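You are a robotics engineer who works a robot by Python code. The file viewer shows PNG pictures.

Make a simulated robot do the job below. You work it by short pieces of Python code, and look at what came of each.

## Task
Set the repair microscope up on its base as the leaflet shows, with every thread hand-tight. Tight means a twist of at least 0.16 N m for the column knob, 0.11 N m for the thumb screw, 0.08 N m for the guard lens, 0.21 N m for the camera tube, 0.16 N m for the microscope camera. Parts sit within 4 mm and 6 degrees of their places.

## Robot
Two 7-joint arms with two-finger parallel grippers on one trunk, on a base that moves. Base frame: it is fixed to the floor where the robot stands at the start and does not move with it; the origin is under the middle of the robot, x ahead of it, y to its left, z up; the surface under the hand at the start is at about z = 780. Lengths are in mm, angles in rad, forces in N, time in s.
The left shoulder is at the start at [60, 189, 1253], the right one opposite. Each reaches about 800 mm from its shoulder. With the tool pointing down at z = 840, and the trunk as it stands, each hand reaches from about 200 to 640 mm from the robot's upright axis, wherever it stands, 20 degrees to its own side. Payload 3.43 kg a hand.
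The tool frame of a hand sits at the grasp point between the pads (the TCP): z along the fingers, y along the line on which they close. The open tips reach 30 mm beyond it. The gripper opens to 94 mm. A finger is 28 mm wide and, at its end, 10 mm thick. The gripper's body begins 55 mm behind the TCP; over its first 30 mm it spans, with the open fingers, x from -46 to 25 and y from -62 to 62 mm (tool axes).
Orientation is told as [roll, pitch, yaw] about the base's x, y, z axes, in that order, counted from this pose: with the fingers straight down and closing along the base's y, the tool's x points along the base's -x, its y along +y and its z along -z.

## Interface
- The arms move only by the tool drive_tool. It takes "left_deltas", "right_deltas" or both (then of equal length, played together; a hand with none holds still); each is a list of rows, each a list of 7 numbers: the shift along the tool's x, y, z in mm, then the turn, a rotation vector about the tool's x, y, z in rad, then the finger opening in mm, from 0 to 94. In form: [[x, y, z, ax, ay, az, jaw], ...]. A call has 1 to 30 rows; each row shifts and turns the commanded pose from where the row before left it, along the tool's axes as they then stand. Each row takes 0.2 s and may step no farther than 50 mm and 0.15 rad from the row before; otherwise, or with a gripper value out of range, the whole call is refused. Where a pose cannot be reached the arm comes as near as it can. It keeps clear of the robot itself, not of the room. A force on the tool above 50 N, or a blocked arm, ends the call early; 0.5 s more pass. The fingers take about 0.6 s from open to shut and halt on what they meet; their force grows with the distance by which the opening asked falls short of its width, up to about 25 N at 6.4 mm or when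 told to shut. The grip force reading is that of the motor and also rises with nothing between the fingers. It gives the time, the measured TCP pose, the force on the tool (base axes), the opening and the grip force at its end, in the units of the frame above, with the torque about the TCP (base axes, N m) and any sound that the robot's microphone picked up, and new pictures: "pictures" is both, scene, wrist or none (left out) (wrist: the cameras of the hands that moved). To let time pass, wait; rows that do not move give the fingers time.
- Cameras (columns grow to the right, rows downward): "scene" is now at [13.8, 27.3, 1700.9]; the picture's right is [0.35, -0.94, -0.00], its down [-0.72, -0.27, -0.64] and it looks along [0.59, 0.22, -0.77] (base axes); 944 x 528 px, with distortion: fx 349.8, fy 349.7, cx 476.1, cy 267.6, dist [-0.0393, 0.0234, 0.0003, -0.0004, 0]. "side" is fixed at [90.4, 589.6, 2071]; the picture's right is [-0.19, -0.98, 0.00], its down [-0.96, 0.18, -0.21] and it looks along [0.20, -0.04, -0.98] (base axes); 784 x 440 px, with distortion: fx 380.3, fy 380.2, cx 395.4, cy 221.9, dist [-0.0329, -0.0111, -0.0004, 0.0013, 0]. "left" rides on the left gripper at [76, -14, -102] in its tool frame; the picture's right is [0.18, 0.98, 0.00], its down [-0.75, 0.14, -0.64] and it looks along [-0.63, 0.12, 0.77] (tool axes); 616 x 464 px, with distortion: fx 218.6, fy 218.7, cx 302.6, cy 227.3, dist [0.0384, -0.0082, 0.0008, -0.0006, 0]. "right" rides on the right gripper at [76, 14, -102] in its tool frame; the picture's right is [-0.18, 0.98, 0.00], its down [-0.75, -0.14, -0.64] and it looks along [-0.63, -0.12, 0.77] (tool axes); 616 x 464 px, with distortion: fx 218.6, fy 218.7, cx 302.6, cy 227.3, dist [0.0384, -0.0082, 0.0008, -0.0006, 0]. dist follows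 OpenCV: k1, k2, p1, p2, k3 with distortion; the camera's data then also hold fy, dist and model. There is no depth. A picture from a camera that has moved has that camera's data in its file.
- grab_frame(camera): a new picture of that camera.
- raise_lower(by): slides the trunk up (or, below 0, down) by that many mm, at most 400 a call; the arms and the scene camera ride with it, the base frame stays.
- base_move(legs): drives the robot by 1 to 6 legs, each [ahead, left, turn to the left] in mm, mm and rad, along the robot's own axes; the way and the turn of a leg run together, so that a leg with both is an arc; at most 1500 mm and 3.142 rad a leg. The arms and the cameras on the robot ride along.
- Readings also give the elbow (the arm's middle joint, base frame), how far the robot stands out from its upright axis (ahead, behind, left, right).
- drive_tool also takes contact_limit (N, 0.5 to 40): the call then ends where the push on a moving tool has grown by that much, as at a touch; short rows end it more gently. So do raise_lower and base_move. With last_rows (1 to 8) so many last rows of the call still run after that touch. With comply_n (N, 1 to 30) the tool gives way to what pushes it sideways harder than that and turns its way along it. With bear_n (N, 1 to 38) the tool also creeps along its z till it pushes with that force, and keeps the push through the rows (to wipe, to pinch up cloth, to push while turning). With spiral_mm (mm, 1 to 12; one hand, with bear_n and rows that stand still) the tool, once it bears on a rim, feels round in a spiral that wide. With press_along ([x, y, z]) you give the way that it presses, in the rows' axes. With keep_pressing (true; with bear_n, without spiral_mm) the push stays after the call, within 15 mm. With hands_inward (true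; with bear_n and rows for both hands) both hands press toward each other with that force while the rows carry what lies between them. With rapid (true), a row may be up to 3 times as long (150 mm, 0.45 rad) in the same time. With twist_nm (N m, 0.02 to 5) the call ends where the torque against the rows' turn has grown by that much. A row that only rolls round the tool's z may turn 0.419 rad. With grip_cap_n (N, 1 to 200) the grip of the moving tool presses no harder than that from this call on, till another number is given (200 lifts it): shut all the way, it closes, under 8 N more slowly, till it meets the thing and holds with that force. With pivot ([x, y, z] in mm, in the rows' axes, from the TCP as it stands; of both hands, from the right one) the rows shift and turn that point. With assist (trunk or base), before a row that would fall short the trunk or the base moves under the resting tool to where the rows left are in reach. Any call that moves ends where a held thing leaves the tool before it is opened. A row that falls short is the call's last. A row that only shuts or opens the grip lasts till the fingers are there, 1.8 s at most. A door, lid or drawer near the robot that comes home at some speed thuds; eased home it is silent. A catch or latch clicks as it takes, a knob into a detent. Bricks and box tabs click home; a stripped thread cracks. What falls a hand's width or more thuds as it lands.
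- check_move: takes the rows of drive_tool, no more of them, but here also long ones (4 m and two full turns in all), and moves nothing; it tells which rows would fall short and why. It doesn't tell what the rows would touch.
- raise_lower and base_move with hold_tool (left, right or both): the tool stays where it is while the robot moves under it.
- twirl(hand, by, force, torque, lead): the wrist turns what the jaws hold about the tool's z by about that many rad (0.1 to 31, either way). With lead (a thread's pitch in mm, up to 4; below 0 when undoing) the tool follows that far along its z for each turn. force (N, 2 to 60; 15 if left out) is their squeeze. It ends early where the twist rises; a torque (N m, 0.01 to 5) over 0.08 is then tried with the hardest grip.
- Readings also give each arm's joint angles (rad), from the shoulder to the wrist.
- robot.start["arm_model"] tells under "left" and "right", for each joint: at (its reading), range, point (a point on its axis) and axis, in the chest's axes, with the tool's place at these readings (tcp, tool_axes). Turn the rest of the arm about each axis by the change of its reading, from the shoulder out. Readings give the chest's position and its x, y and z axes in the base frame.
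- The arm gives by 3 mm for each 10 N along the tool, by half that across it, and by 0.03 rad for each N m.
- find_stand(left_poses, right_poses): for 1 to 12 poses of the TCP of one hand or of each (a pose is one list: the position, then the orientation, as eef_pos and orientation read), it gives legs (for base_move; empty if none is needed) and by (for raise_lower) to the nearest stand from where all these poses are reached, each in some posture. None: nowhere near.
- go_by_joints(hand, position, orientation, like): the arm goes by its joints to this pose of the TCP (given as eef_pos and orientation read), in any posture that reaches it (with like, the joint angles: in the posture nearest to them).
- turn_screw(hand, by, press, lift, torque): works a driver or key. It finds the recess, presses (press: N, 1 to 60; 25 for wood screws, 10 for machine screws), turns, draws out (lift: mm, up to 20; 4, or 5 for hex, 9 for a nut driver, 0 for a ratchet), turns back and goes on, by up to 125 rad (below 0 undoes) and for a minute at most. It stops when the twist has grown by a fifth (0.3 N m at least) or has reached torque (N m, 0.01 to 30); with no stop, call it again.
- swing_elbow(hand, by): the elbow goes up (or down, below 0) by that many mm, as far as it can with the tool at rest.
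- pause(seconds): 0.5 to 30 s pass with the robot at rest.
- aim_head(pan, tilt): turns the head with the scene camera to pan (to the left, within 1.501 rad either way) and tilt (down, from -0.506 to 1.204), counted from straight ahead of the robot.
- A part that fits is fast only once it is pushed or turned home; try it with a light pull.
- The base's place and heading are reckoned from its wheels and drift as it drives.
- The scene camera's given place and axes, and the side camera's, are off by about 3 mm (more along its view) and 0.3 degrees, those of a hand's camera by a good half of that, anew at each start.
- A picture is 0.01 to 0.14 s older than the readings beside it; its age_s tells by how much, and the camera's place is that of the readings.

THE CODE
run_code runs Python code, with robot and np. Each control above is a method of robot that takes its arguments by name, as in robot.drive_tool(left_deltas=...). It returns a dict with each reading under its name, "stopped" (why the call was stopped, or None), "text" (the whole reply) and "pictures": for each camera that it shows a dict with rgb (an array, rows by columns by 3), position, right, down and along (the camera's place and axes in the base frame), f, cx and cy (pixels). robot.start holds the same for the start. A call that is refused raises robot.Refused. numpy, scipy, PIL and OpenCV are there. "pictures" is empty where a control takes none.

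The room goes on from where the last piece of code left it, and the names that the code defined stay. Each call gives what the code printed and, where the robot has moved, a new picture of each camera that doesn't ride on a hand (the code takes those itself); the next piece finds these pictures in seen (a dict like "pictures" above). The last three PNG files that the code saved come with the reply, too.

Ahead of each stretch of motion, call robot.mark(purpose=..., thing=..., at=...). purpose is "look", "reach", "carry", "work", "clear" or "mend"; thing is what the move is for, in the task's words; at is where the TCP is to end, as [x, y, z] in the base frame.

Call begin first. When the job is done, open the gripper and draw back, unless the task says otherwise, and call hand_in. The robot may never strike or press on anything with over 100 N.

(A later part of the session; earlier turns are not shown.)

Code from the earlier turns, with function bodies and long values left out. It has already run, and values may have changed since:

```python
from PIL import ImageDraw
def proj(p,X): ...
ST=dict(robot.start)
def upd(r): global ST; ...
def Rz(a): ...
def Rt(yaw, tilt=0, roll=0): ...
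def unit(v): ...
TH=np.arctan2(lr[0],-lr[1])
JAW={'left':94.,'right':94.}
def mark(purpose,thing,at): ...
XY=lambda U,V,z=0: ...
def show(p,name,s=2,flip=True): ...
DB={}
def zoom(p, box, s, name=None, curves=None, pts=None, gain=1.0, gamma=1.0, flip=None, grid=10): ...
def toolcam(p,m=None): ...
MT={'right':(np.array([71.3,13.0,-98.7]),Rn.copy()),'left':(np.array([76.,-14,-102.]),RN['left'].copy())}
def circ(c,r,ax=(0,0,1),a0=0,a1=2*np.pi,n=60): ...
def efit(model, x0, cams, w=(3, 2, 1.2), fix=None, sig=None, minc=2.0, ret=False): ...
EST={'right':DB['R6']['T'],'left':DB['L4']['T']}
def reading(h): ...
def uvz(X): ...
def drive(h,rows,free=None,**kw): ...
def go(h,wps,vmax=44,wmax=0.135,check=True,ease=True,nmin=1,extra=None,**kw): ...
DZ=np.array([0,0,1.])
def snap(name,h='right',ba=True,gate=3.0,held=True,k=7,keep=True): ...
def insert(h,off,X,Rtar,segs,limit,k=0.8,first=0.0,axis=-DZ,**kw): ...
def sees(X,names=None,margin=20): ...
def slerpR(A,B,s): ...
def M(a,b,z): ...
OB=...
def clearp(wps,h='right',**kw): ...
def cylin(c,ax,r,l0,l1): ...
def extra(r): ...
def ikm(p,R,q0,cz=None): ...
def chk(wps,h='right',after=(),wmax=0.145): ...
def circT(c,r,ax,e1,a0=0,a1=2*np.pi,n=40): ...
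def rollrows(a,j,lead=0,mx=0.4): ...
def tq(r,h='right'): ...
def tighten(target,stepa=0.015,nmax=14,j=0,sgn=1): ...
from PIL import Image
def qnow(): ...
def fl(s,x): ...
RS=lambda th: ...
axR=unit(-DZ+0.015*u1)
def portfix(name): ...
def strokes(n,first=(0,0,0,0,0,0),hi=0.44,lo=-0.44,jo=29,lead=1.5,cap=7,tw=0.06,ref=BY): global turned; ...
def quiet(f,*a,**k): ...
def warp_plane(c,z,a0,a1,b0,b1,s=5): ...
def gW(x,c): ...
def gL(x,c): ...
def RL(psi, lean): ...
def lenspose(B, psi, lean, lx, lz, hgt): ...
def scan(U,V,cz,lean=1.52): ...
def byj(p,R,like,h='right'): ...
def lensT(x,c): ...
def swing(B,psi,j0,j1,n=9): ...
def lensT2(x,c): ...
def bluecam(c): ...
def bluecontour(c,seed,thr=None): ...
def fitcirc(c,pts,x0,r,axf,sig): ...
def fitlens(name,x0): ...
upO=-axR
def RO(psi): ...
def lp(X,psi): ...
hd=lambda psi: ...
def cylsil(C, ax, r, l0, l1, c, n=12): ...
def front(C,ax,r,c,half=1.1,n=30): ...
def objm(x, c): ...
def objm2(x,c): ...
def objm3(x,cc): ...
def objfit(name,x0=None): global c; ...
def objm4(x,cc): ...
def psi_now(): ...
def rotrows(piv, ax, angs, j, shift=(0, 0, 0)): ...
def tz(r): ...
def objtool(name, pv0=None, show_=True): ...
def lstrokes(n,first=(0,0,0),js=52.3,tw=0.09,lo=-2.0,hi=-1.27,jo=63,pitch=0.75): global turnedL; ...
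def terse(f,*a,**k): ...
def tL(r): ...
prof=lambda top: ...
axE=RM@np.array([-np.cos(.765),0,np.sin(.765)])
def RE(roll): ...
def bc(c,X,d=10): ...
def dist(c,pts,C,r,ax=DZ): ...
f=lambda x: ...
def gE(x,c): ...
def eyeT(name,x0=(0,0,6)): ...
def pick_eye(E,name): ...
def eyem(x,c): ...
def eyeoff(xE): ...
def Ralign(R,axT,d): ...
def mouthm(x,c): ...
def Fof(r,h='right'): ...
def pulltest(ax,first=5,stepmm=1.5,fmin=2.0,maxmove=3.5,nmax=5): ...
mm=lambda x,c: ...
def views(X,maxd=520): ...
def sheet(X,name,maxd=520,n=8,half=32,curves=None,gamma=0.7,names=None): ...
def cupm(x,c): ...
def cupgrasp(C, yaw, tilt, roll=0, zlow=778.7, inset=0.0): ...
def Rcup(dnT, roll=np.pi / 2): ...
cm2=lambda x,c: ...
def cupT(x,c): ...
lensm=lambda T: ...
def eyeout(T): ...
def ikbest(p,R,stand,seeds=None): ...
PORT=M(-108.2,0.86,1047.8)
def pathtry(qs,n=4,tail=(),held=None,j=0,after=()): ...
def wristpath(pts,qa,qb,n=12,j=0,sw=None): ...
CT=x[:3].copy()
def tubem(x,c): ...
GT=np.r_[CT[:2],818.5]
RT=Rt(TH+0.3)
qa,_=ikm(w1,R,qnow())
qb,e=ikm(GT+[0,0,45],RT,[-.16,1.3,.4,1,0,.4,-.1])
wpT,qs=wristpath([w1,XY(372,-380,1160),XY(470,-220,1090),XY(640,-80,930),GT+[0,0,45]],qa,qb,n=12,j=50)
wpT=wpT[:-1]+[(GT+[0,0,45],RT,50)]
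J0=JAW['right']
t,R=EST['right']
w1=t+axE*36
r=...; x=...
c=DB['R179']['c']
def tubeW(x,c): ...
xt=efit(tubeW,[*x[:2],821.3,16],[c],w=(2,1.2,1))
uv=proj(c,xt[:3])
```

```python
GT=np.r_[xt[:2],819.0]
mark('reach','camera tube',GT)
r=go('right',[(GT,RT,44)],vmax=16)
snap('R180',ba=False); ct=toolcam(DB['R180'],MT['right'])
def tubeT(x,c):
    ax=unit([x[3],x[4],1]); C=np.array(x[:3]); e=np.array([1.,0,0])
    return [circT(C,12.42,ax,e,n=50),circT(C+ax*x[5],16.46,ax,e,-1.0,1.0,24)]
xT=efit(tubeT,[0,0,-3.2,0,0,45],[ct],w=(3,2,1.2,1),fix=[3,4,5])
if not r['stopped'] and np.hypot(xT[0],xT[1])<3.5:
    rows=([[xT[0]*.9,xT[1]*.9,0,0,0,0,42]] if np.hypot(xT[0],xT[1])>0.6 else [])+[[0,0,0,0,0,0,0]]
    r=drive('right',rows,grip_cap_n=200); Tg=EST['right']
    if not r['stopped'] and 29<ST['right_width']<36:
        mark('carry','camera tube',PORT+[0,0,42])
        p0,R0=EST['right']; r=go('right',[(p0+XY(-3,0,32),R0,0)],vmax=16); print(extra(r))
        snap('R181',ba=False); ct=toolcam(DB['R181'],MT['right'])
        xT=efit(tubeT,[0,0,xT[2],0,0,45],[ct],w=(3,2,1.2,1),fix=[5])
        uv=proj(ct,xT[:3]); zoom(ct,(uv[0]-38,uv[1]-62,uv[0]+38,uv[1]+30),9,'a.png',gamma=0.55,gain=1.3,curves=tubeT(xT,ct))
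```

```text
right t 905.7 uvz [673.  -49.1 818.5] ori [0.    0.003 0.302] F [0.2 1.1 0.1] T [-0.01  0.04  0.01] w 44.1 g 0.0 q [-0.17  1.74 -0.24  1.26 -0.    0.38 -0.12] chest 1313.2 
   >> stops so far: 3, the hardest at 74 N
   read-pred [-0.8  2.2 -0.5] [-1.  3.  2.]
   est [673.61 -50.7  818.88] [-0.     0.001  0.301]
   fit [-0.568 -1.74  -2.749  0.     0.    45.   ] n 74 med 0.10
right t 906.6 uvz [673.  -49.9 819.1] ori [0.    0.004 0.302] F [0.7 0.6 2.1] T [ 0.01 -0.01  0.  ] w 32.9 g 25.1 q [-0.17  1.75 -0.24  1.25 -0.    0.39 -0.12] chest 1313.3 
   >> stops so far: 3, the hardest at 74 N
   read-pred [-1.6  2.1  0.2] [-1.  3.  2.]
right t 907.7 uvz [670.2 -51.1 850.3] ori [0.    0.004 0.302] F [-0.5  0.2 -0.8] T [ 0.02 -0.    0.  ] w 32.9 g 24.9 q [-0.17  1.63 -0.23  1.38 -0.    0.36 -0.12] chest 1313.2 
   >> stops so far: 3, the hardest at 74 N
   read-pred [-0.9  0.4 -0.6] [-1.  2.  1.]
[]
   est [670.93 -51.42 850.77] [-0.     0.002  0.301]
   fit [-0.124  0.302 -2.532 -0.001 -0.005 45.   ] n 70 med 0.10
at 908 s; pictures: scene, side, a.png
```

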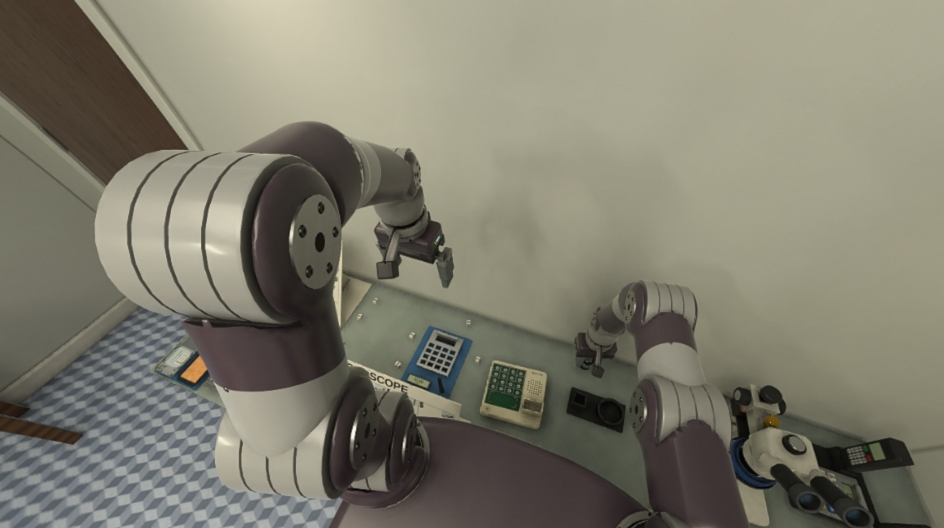

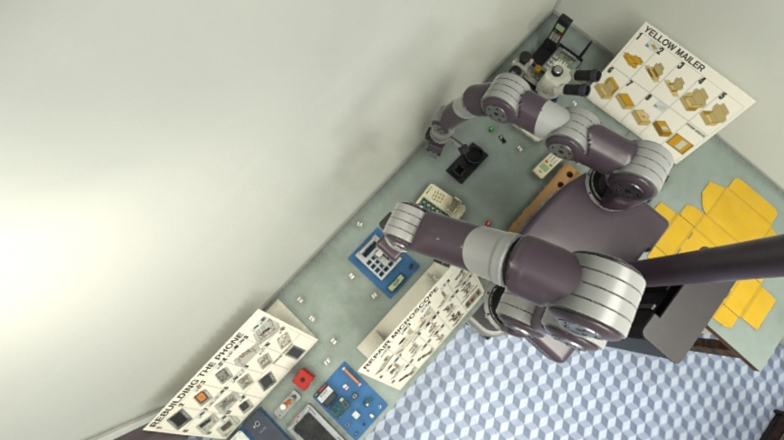

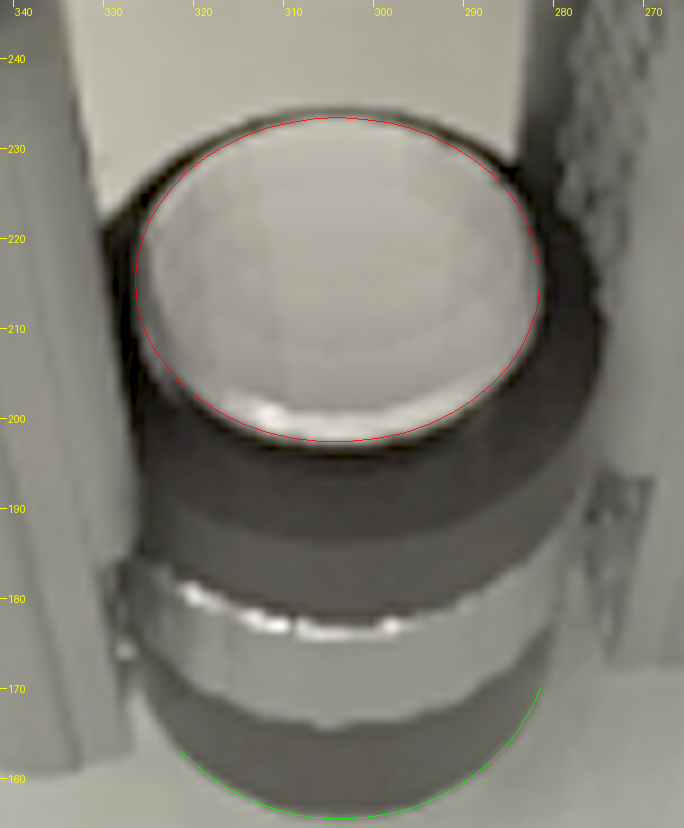

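```python
OB.pop('ctube',None)
axT=unit([xT[3],xT[4],1]); offT=xT[:3]+45*axT; heldT=cylin(xT[:3],axT,16.6,0,45)
RP=RS(1.83); Ph=PORT-26*axR-RP@offT
t,R=EST['right']
wp=[(XY(640,-130,980),slerpR(R,RP,0.3),0),(XY(570,-320,1125),slerpR(R,RP,0.75),0),(Ph+XY(3,14,12),RP,0),(Ph,RP,0)]
cl=clearp(wp,held=heldT); ok=chk(wp,after=[(Ph+30*axR,RP),(Ph+30*axR,RP@Rz(2.7)),(Ph+30*axR,RP@Rz(5.3))])
if ok and cl>8:
    mark('carry','camera tube',Ph+26*axR)
    r=go('right',wp,vmax=42); print(r['stopped'],extra(r))
    c=snap('R182',gate=5,k=8,keep=False); show(DB['R182'],'b.png',2.5)
    t,R=EST['right']; uv=proj(c,PORT)
    cur=[circ(PORT,12.44),circ(PORT+5*axR,17.5)]+[(t+cv@R.T,3) for cv in tubeT(xT,None)]
    box=(uv[0]-36,uv[1]-40,uv[0]+36,uv[1]+36)
    a=zoom(c,box,9,None,gamma=0.55,gain=1.3); b=zoom(c,box,9,None,gamma=0.55,gain=1.3,curves=cur)
    Image.fromarray(np.hstack([np.array(a),np.array(b)])).save('a.png')
```

```text
clear: [(('held', 'port'), 26.0, 13), (('fingers', 'port'), 35.1, 13), (('housing', 'wall'), 37.4, 0), (('wrist', 'wall'), 38.9, 0)]
  rows 13 k 1 every row is in reach
right t 911.7 uvz [ 533.6 -414.1 1114.5] ori [-0.009  0.007  1.903] F [ 0.1 -0.2 -0.4] T [ 0.   -0.01 -0.02] w 32.9 g 25.0 q [ 0.76  0.83 -0.2   1.94  0.01  0.56 -2.66] chest 1314.8 
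   >> stops so far: 3, the hardest at 74 N
   read-pred [ 0.8  0.5 -1.8] [-5.  4.  1.]
None []
R182 {'R117': 0, 'R112': 2, 'R113': 1, 'R107': 0, 'R114': 0, 'R116': 0, 'R48': 1, 'R121': 2}
BA 61 pics 3530 pts med px 0.17 mount [ 71.991  13.02  -98.984] [ 0.591 -2.457 -2.467] drift {7: array([ 7.985,  2.774, 10.614])}
   R182 inl 4 true-read [ 0.  -0.   0.1  0.5  0.  -0.2]
   est [ 535.7  -414.39 1114.79] [-0.009  0.007  1.905]
at 912 s; pictures: scene, side, b.png, a.png
```

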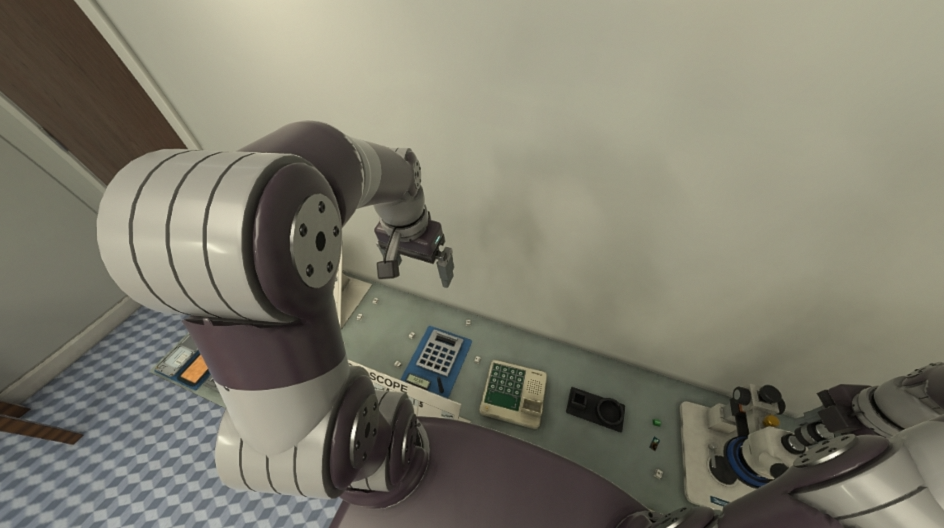

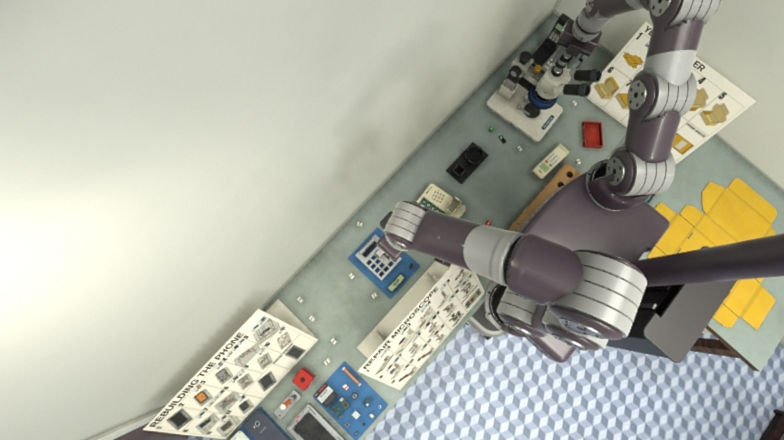

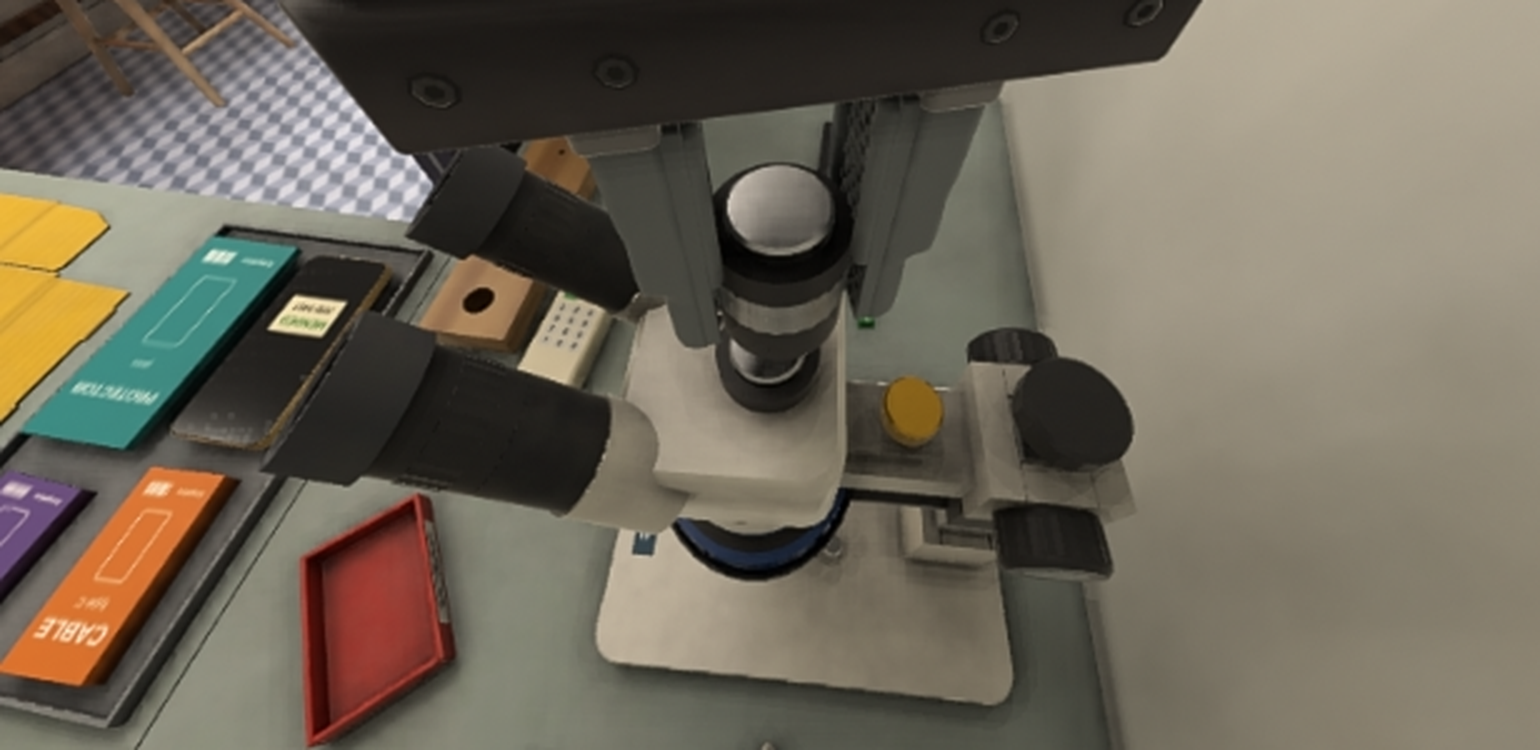

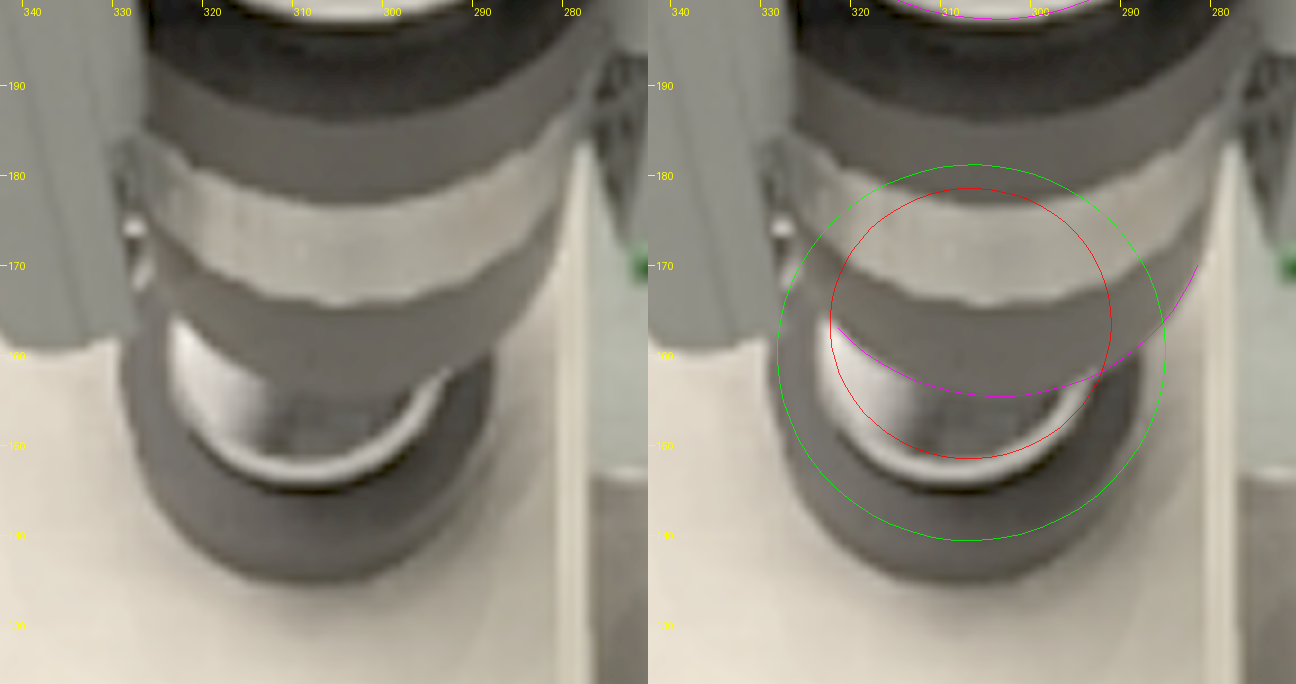

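```python
print(sees(M(-53,0,1002.7))[:14])
c=DB['R182']['c']
x_p=efit(lambda x,c:[front(PORT+XY(x[0],x[1],x[2]),-axR,12.44,c,1.25,40)],[-1.8,-1.5,0],[c],w=(2,1.2,1),fix=[2])
x_q=efit(lambda x,c:[front(PORT+XY(x[0],x[1],x[2]),-axR,12.44,c,1.25,40)]+cylsil(PORT+XY(x[0],x[1],x[2]),axR,x[3],6,14,c),[*x_p,17.5],[c],w=(2,1.2,1),fix=[2])
TS=M(-53,0.5,1002.7)
x_t=efit(lambda x,c:[circ(TS+XY(x[0],x[1],x[2]),x[3],n=40)],[-1.8,-1.5,0,10.5],[c],w=(3,2,1.2,1),fix=[2])
uv=proj(c,PORT)
zoom(c,(uv[0]-80,uv[1]-45,uv[0]+36,uv[1]+20),10,'a.png',gamma=0.55,gain=1.3,curves=[front(PORT+XY(*x_p),-axR,12.44,c,1.25,40),circ(TS+XY(*x_t[:3]),x_t[3])]+cylsil(PORT+XY(*x_q[:3]),axR,x_q[3],6,14,c))
```

```text
[(53, 'R47', 264, 164), (64, 'R54', 281, 219), (74, 'R38', 272, 136), (76, 'R37', 276, 132), (92, 'R31', 274, 223), (106, 'R53', 283, 112), (113, 'R66', 284, 118), (116, 'R52', 282, 97), (132, 'R106', 307, 96), (136, 'R36', 287, 95), (137, 'R129', 304, 195), (138, 'R104', 257, 108), (138, 'R128', 304, 196), (138, 'R130', 304, 194)]
   fit [-1.017 -1.963  0.   ] n 37 med 0.07
code271:3: RuntimeWarning: invalid value encountered in arccos
  d=c['position']-C; d=d-ax*np.dot(d,ax); D=np.linalg.norm(d); e=d/D; f=np.cross(ax,e); a=np.arccos(r/D)
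   fit [-1.1   -1.989  0.    16.73 ] n 61 med 0.06
   fit [-1.251 -1.926  0.    10.635] n 34 med 0.20
at 912 s; pictures: a.png
```

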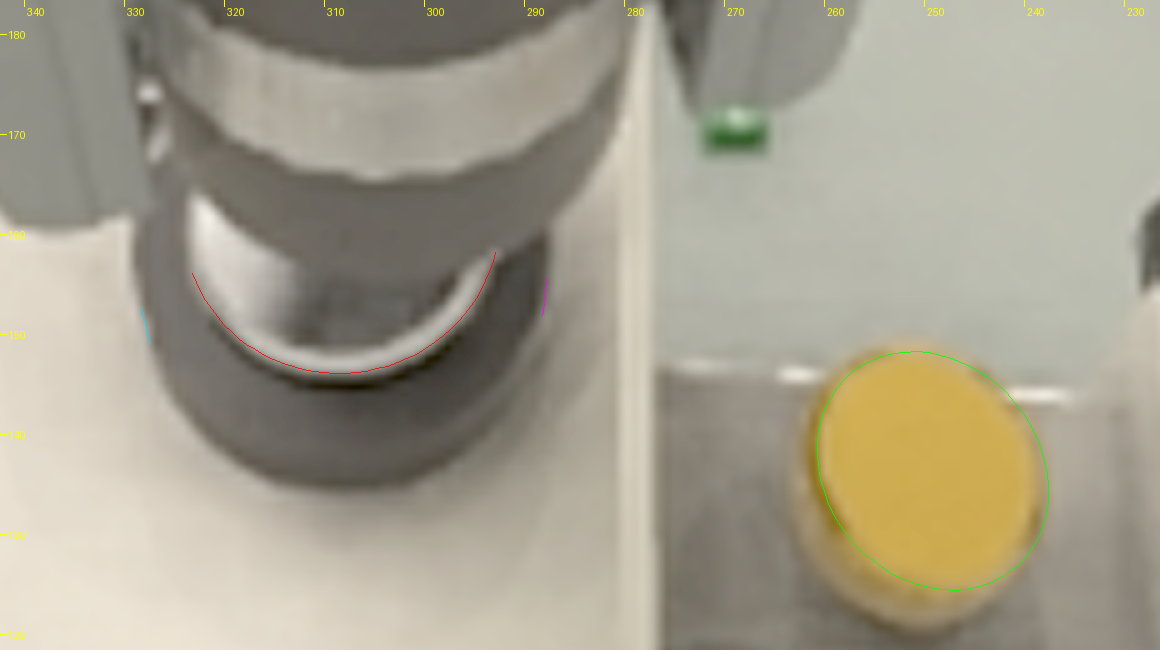

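```python
tgt=PORT+XY(-1.05,-1.97,0)
t,R=EST['right']; gap=-np.dot(t+R@offT-tgt,axR); print(gap)
mark('carry','camera tube',tgt-RP@offT)
r=insert('right',offT,tgt,RP,[(2,5),(3,2),(7,1.0)],3.5,k=0.95,first=gap-18,axis=axR)
t,R=EST['right']; d=t+R@offT-tgt; print('rel',np.round(uvz(d),2)); print(r['stopped'],extra(r))
c=snap('R183',ba=False); uv=proj(c,PORT); zoom(c,(uv[0]-40,uv[1]-42,uv[0]+40,uv[1]+50),9,'a.png',gamma=0.55,gain=1.3)
x_t=efit(lambda x,c:[circ(TS+XY(x[0],x[1],x[2]),x[3],n=40)],[-1.25,-1.9,0,10.63],[c],w=(3,2,1.2,1),fix=[2,3])
```

```text
24.472885405921797
   corr [-3.702 -1.963 -0.058] [ 0.006 -0.001 -0.003]
right t 914.9 uvz [ 532.6 -416.6 1089. ] ori [-0.017  0.005  1.905] F [1.1 0.8 1.1] T [-0.03 -0.03  0.04] w 32.9 g 25.3 q [ 0.78  0.87 -0.18  1.94  0.03  0.49 -2.69] chest 1314.8 STOP stopped in row 13 (right hand): the force on the tool changed by as much as was asked; the commanded pose now lies on the row's line, as far along as the tool got
   >> stops so far: 3, the hardest at 74 N | stopped in row 13 (right hand): the force on the tool changed by as much as was asked; the commanded pose now lies on the row's line, as far along as the tool got
rel [ 0.51 -0.07 -1.26]
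stopped in row 13 (right hand): the force on the tool changed by as much as was asked; the commanded pose now lies on the row's line, as far along as the tool got []
   est [ 532.57 -416.57 1089.  ] [-0.017  0.005  1.905]
   fit [-1.726 -1.72   0.    10.63 ] n 29 med 0.19
at 915 s; pictures: scene, side, a.png
```

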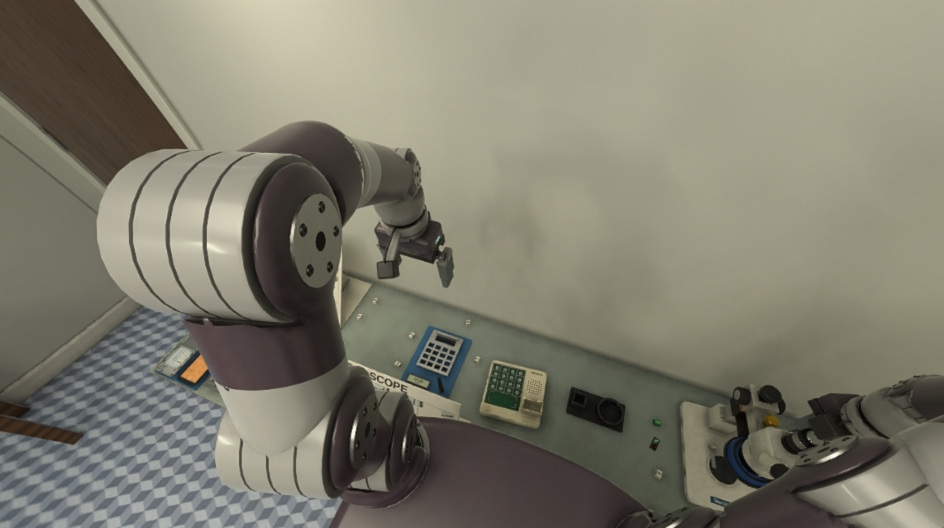

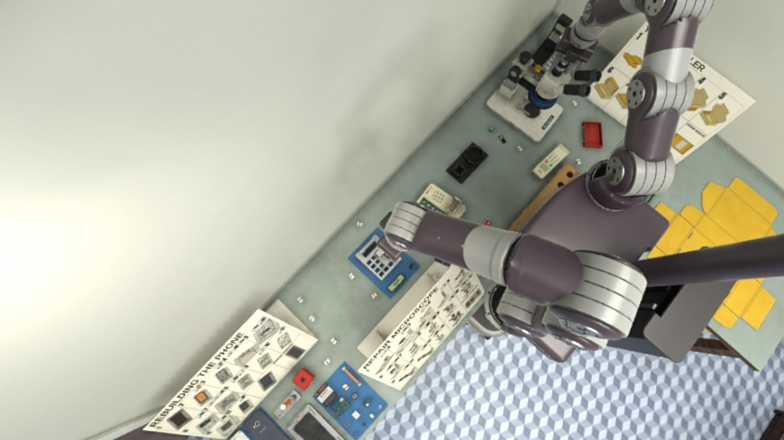

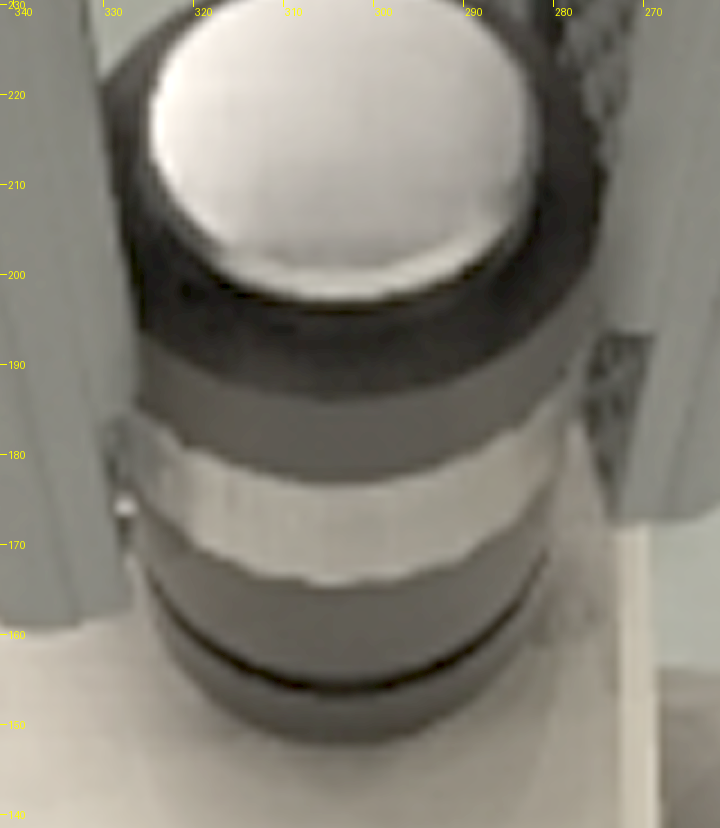

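```python
mark('work','camera tube',EST['right'][0]+4*axR)
z0=reading('right')[0][2]
r=drive('right',[[0]*7]+rollrows(2.6,0,0,0.2),bear_n=3); turned=2.6
print('dz',reading('right')[0][2]-z0,'twist',tq(r),extra(r))
```

```text
right t 918.3 uvz [ 532.9 -416.4 1088.5] ori [ 0.014 -0.015 -0.703] F [ 0.6 -1.3  2.7] T [-0.19 -0.07  0.04] w 32.9 g 24.8 q [ 0.77  0.83 -0.09  1.89  0.03  0.49 -0.09] chest 1314.9 
   >> stops so far: 3, the hardest at 74 N
dz -0.5 twist 0.04393429417714095 []
at 918 s; pictures: scene, side
```

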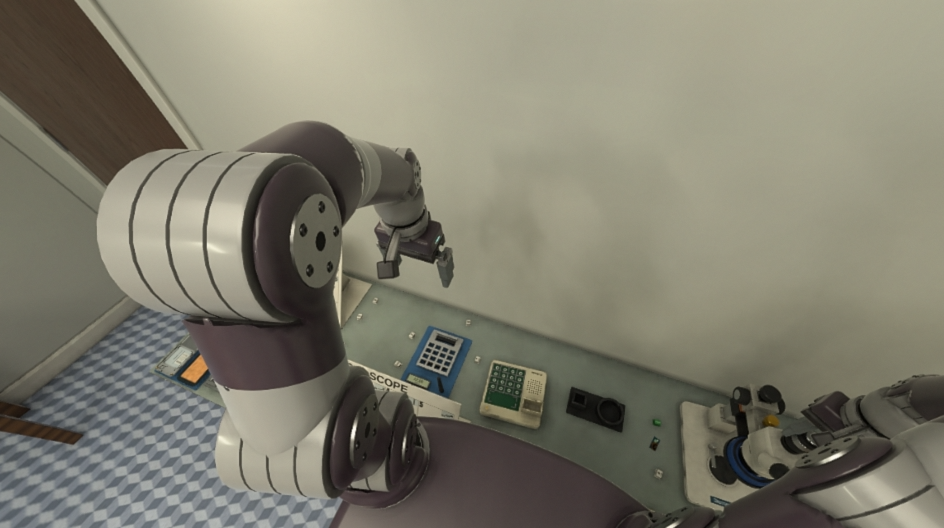

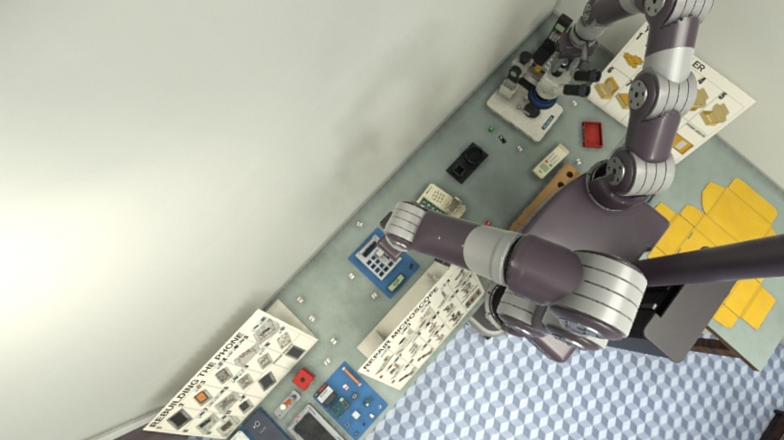

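```python
print(uvz(reading('right')[1][:,2]))
r=drive('right',rollrows(2.8,0,0.8,0.28),twist_nm=0.12); turned+=2.8
print('dz',reading('right')[0][2]-z0,'twist',tq(r),extra(r),uvz(reading('right')[1][:,2]))
if not r['stopped']:
    print(pulltest(-axR,first=2.0,stepmm=1.0,fmin=2.0,maxmove=3,nmax=4))
    c=snap('R184',ba=False); show(DB['R184'],'a.png',2.5)
```

```text
[ 0.02   0.001 -1.   ]
right t 921.2 uvz [ 531.6 -414.6 1088.3] ori [-0.01   0.012 -3.495] F [ 1.  -1.4 -0.2] T [-0.25 -0.07 -0.07] w 32.9 g 24.8 q [ 0.78  0.8  -0.02  1.85  0.03  0.5   2.7 ] chest 1314.8 
   >> stops so far: 3, the hardest at 74 N
   read-pred [-1.3  1.8  0.2] [4. 6. 8.]
dz -0.7000000000000455 twist -0.06587281799248422 [] [ 0.015  0.005 -1.   ]
right t 921.9 uvz [ 531.6 -414.8 1088.6] ori [-0.01   0.012 -3.495] F [ 2.3 -1.1 -3.6] T [-0.25 -0.12 -0.07] w 32.9 g 24.7 q [ 0.78  0.8  -0.02  1.85  0.03  0.5   2.7 ] chest 1314.2 

  pull 0 F -3.73 moved 0.30 None
True
   est [ 532.09 -415.36 1089.82] [-0.009  0.015 -3.498]
at 922 s; pictures: scene, side, a.png
```

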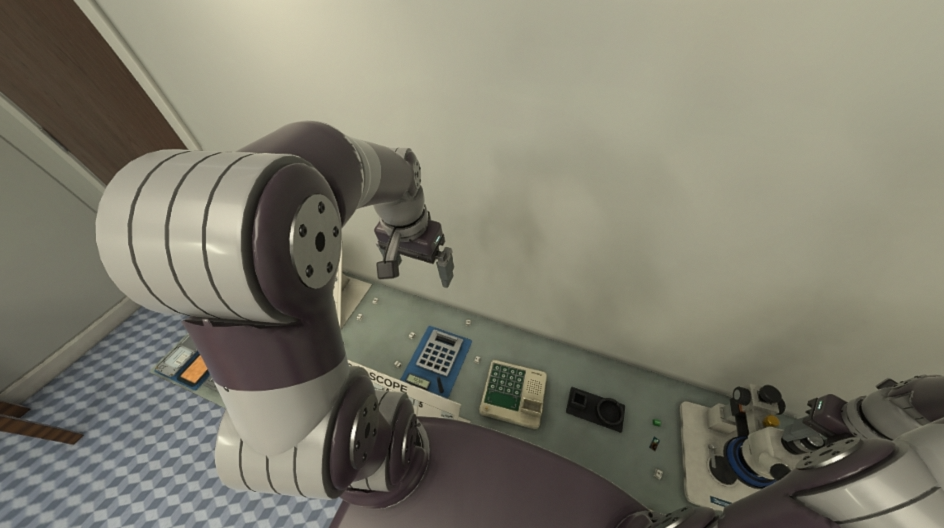

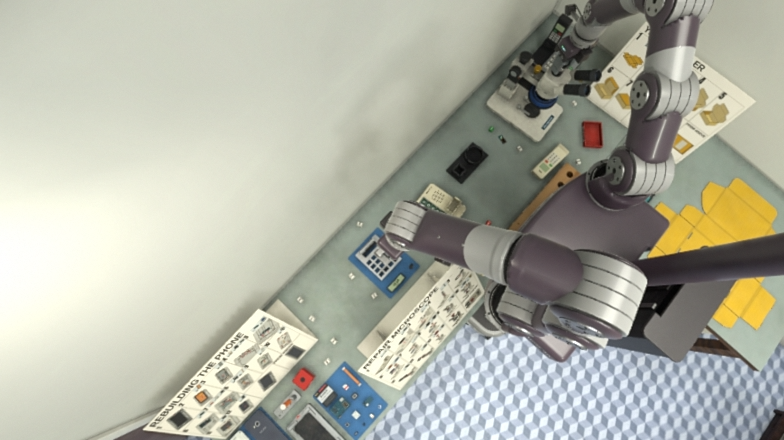

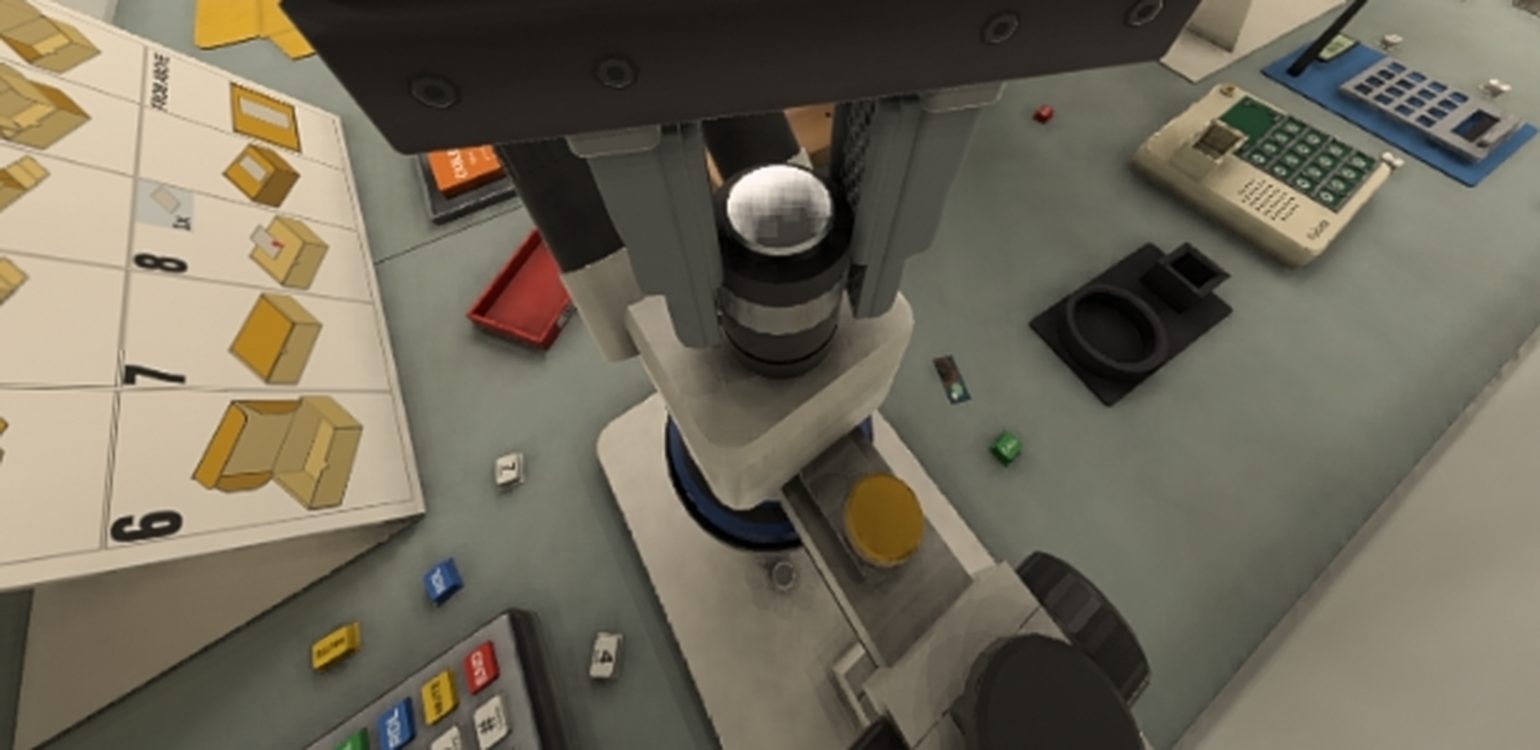

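```python
def longstroke(first=np.zeros(6),jo=42,cap=10,tw=0.10,lead=0.8,j7a=-2.7,j7b=2.7,mx=0.3):
    global turned
    back=qnow()[6]-j7a
    r=drive('right',[[*first,jo]]+rollrows(-back,jo)+[[0,0,0,0,0,0,0]],grip_cap_n=cap)
    if r['stopped']: return r
    a0=qnow()[6]; T0=tq(r)
    r=drive('right',rollrows(j7b-a0,0,lead,mx),twist_nm=tw,grip_cap_n=cap)
    turned+=qnow()[6]-a0; print('  ** turned %.2f twist %.3f (start %.3f) j7 %.2f'%(turned,tq(r),T0,qnow()[6]),[l for l in extra(r) if 'mean' not in l]); return r
def comply(dp,dr):
    R=EST['right'][1]; return np.r_[R.T@dp,R.T@dr]
mark('work','camera tube',EST['right'][0]+4*axR)
r=quiet(longstroke,first=comply(XY(0.2,-0.3,-1.6),XY(-0.007,-0.002,0)))
```

```text
right t 926.2 uvz [ 530.9 -415.  1088.2] ori [-0.022  0.006  1.911] F [ 0.9 -0.  -0.9] T [-0.03  0.1   0.04] w 33.5 g 8.3 q [ 0.78  0.78  0.04  1.83  0.03  0.48 -2.7 ] chest 1318.0 
right t 930.6 uvz [ 530.5 -414.6 1087. ] ori [-0.005  0.023 -3.501] F [ 2.1 -1.8  1.1] T [-0.01 -0.04  0.03] w 33.1 g 8.9 q [0.78 0.72 0.14 1.77 0.03 0.48 2.71] chest 1318.0 
  ** turned 10.82 twist 0.030 (start 0.040) j7 2.71 []
at 931 s; pictures: scene, side
```

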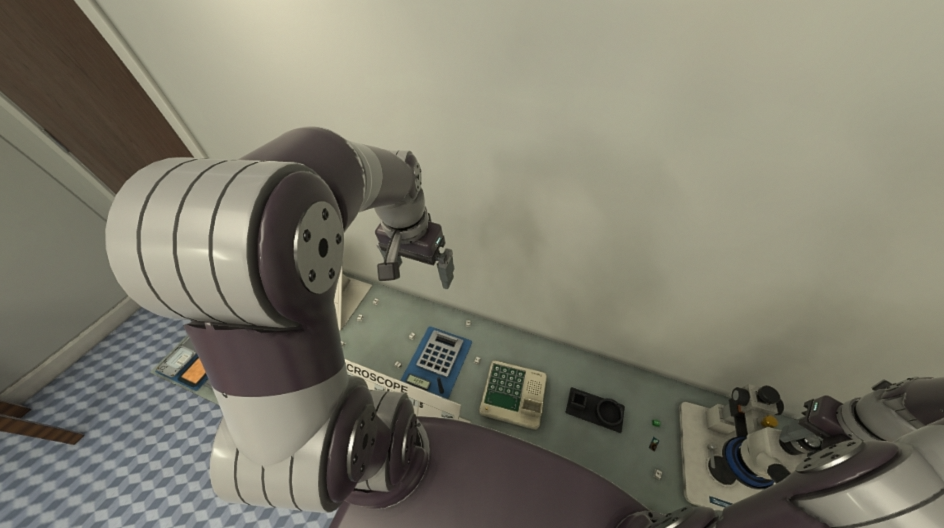

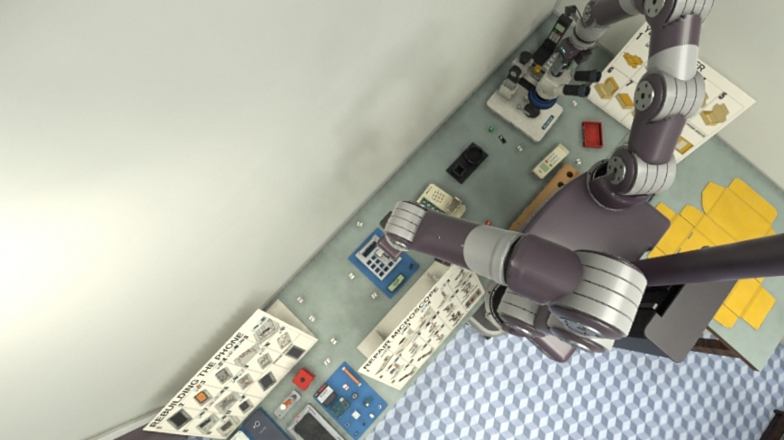

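```python
ims=[]
def gapim(n):
    c=snap(n,ba=False) if n not in DB else DB[n]['c']; im=zoom(c,(276,142,332,182),9,None,gamma=0.5,gain=1.3); ImageDraw.Draw(im).text((200,340),n,fill='yellow'); return np.array(im)
ims=[gapim('R184'),gapim('R185')]
r=quiet(longstroke,first=comply(XY(0.7,-0.6,0.2),XY(0.002,0.001,0))); ims.append(gapim('R186'))
if not r['stopped']:
    r=quiet(longstroke); ims.append(gapim('R187'))
while len(ims)<4: ims.append(ims[0]*0)
Image.fromarray(np.vstack([np.hstack(ims[:2]),np.hstack(ims[2:])])).save('a.png')
```

```text
est [ 531.07 -414.96 1087.26] [-0.006  0.021 -3.498]
right t 934.9 uvz [ 531.3 -416.1 1088.6] ori [-0.02   0.007  1.917] F [0.5 1.6 0.7] T [-0.01 -0.03  0.04] w 33.5 g 8.0 q [ 0.78  0.71  0.19  1.74  0.03  0.49 -2.7 ] chest 1322.3 
right t 939.8 uvz [ 532.2 -414.8 1087.2] ori [-0.008  0.017 -3.493] F [-2.  -1.3 -2.5] T [-0.06 -0.01  0.  ] w 33.5 g 8.5 q [0.77 0.68 0.25 1.69 0.02 0.51 2.71] chest 1321.9 
  ** turned 16.23 twist 0.001 (start 0.040) j7 2.71 []

   est [ 531.9  -415.32 1087.27] [-0.008  0.018 -3.49 ]
right t 944.6 uvz [ 531.9 -415.2 1089.1] ori [-0.015  0.002  1.922] F [-1.4 -1.1  0.6] T [-0.01 -0.03  0.02] w 33.5 g 10.1 q [ 0.77  0.67  0.28  1.66  0.02  0.51 -2.7 ] chest 1323.5 
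right t 949.0 uvz [ 532.2 -415.1 1088.9] ori [-0.007  0.018 -3.488] F [-1.7  0.4 -1.1] T [-0.02 -0.03  0.04] w 33.3 g 9.9 q [0.77 0.65 0.32 1.64 0.03 0.51 2.7 ] chest 1323.5 
  ** turned 21.64 twist 0.040 (start 0.020) j7 2.71 []

   est [ 532.04 -415.15 1088.2 ] [-0.007  0.017 -3.485]
at 949 s; pictures: scene, side, a.png
```

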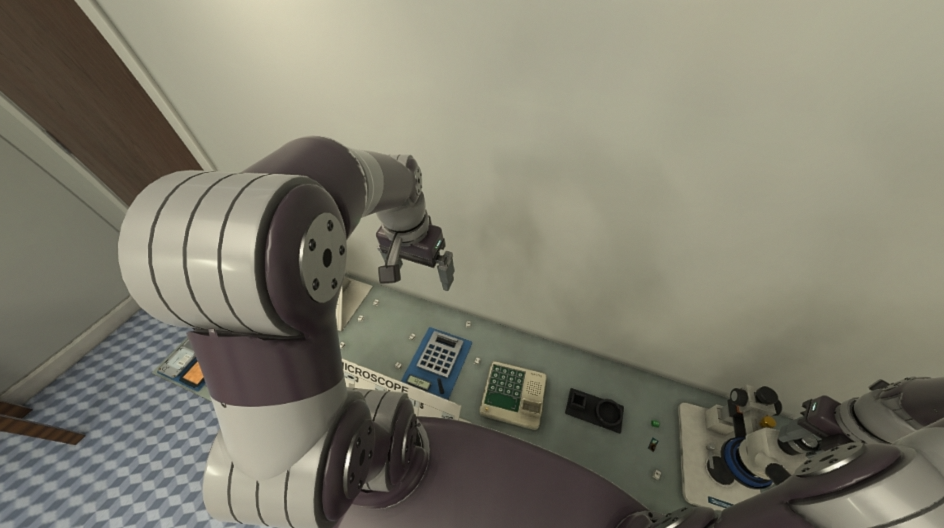

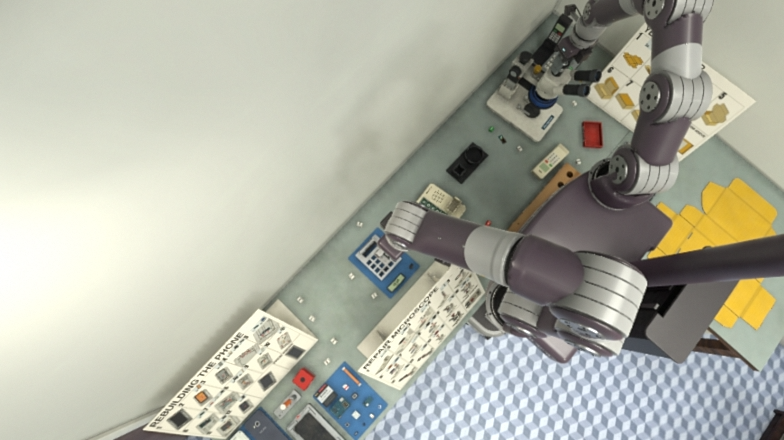

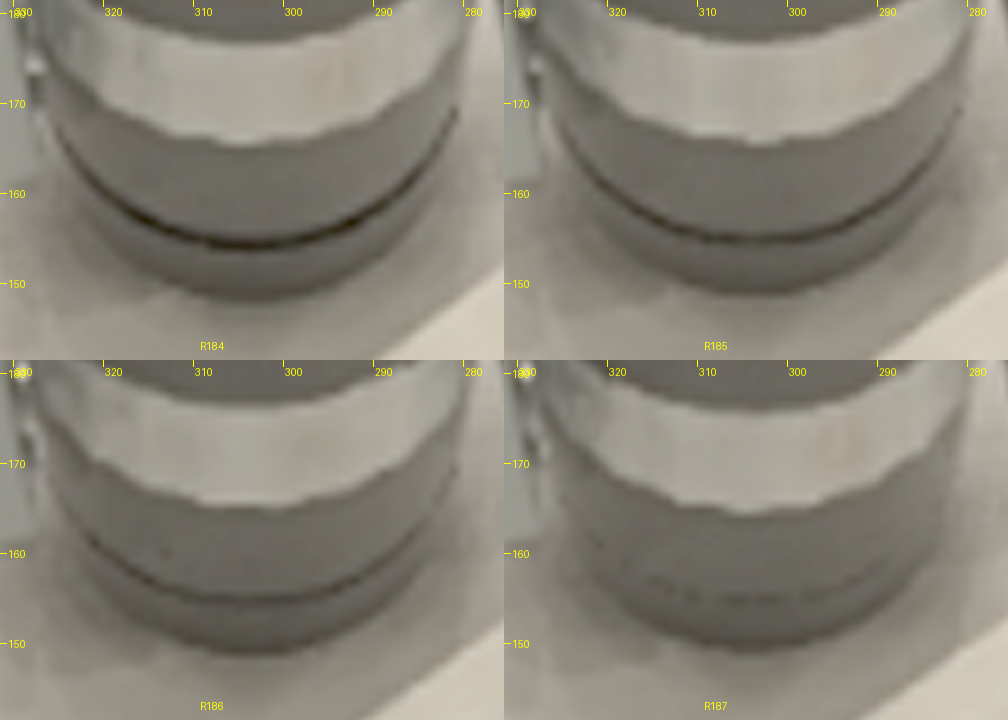

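```python
r=quiet(longstroke,first=comply(XY(-0.4,0,-1.2),XY(0,0,0)),mx=0.2,tw=0.09); ims=[gapim('R187'),gapim('R188')]
Image.fromarray(np.hstack(ims)).save('a.png')
```

```text
right t 953.9 uvz [ 531.7 -416.7 1087.7] ori [-0.017  0.002  1.923] F [-1.7 -0.3  3.8] T [-0.01 -0.   -0.02] w 33.3 g 9.9 q [ 0.77  0.62  0.4   1.59  0.02  0.53 -2.7 ] chest 1323.6 
right t 958.1 uvz [ 532.4 -417.  1086.7] ori [ 0.014 -0.003 -1.336] F [-1.4  0.6  0. ] T [-0.02  0.02 -0.14] w 33.1 g 8.9 q [0.77 0.62 0.41 1.58 0.02 0.53 0.56] chest 1323.5 STOP stopped in row 19 (right hand): the torque grew by the amount asked; the commanded pose is now the measured one
   >> stops so far: 3, the hardest at 74 N | stopped in row 19 (right hand): the torque grew by the amount asked; the commanded pose is now the measured one
  ** turned 24.90 twist -0.140 (start -0.020) j7 0.56 []

   est [ 532.42 -416.95 1086.7 ] [ 0.014 -0.003 -1.336]
at 958 s; pictures: scene, side, a.png
```

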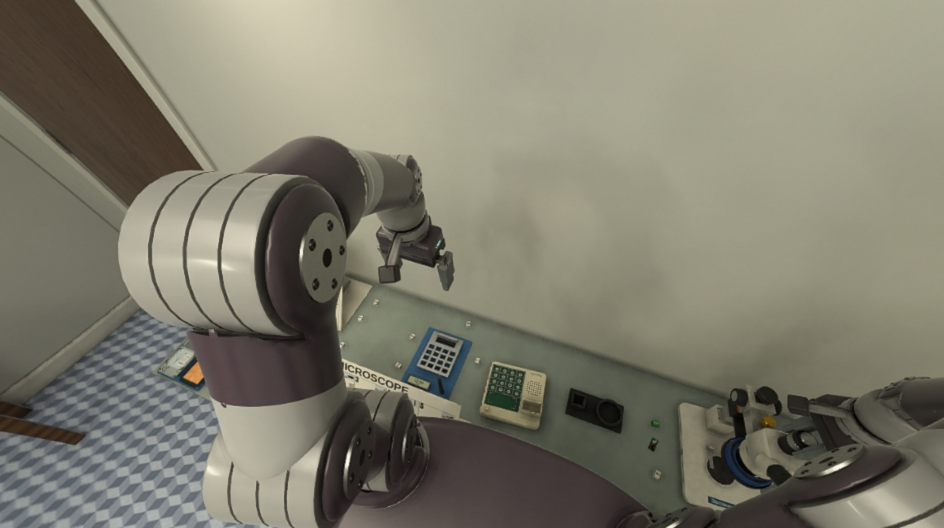

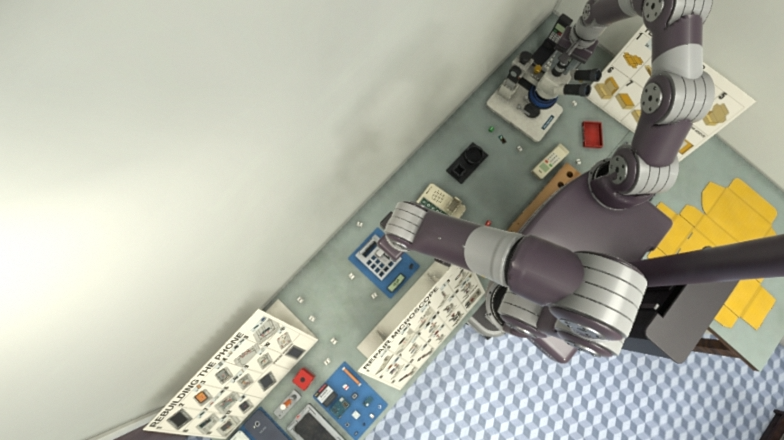

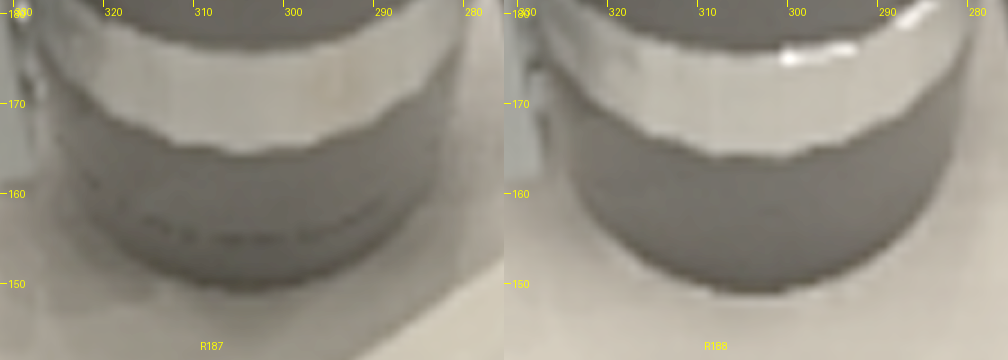

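```python
r=drive('right',[[0,0,0,0,0,0.03,0]],grip_cap_n=200); print(tq(r))
T=tighten(0.29,stepa=0.02,nmax=22)
r=upd(robot.pause(seconds=0.5)); print(tq(r),extra(r))
```

```text
right t 958.8 uvz [ 532.7 -416.8 1086.7] ori [ 0.013 -0.002 -1.355] F [-2.1  0.5 -0.7] T [ 0.02 -0.03  0.09] w 32.8 g 23.9 q [0.77 0.62 0.41 1.58 0.02 0.53 0.58] chest 1323.5 
   >> stops so far: 3, the hardest at 74 N
   read-pred [0.3 0.2 0. ] [ 0.  1. 11.]
0.0897720278964864
[(np.float64(-1.384), 0.22), (np.float64(-1.403), 0.23), (np.float64(-1.424), 0.239), (np.float64(-1.442), 0.27), (np.float64(-1.461), 0.24), (np.float64(-1.483), 0.29), (np.float64(-1.499), 0.26), (np.float64(-1.522), 0.3)]
0.30052553094355045 ['right_mean force: [-1.76, -1.36, 0.06]']
at 964 s; pictures: scene, side
```

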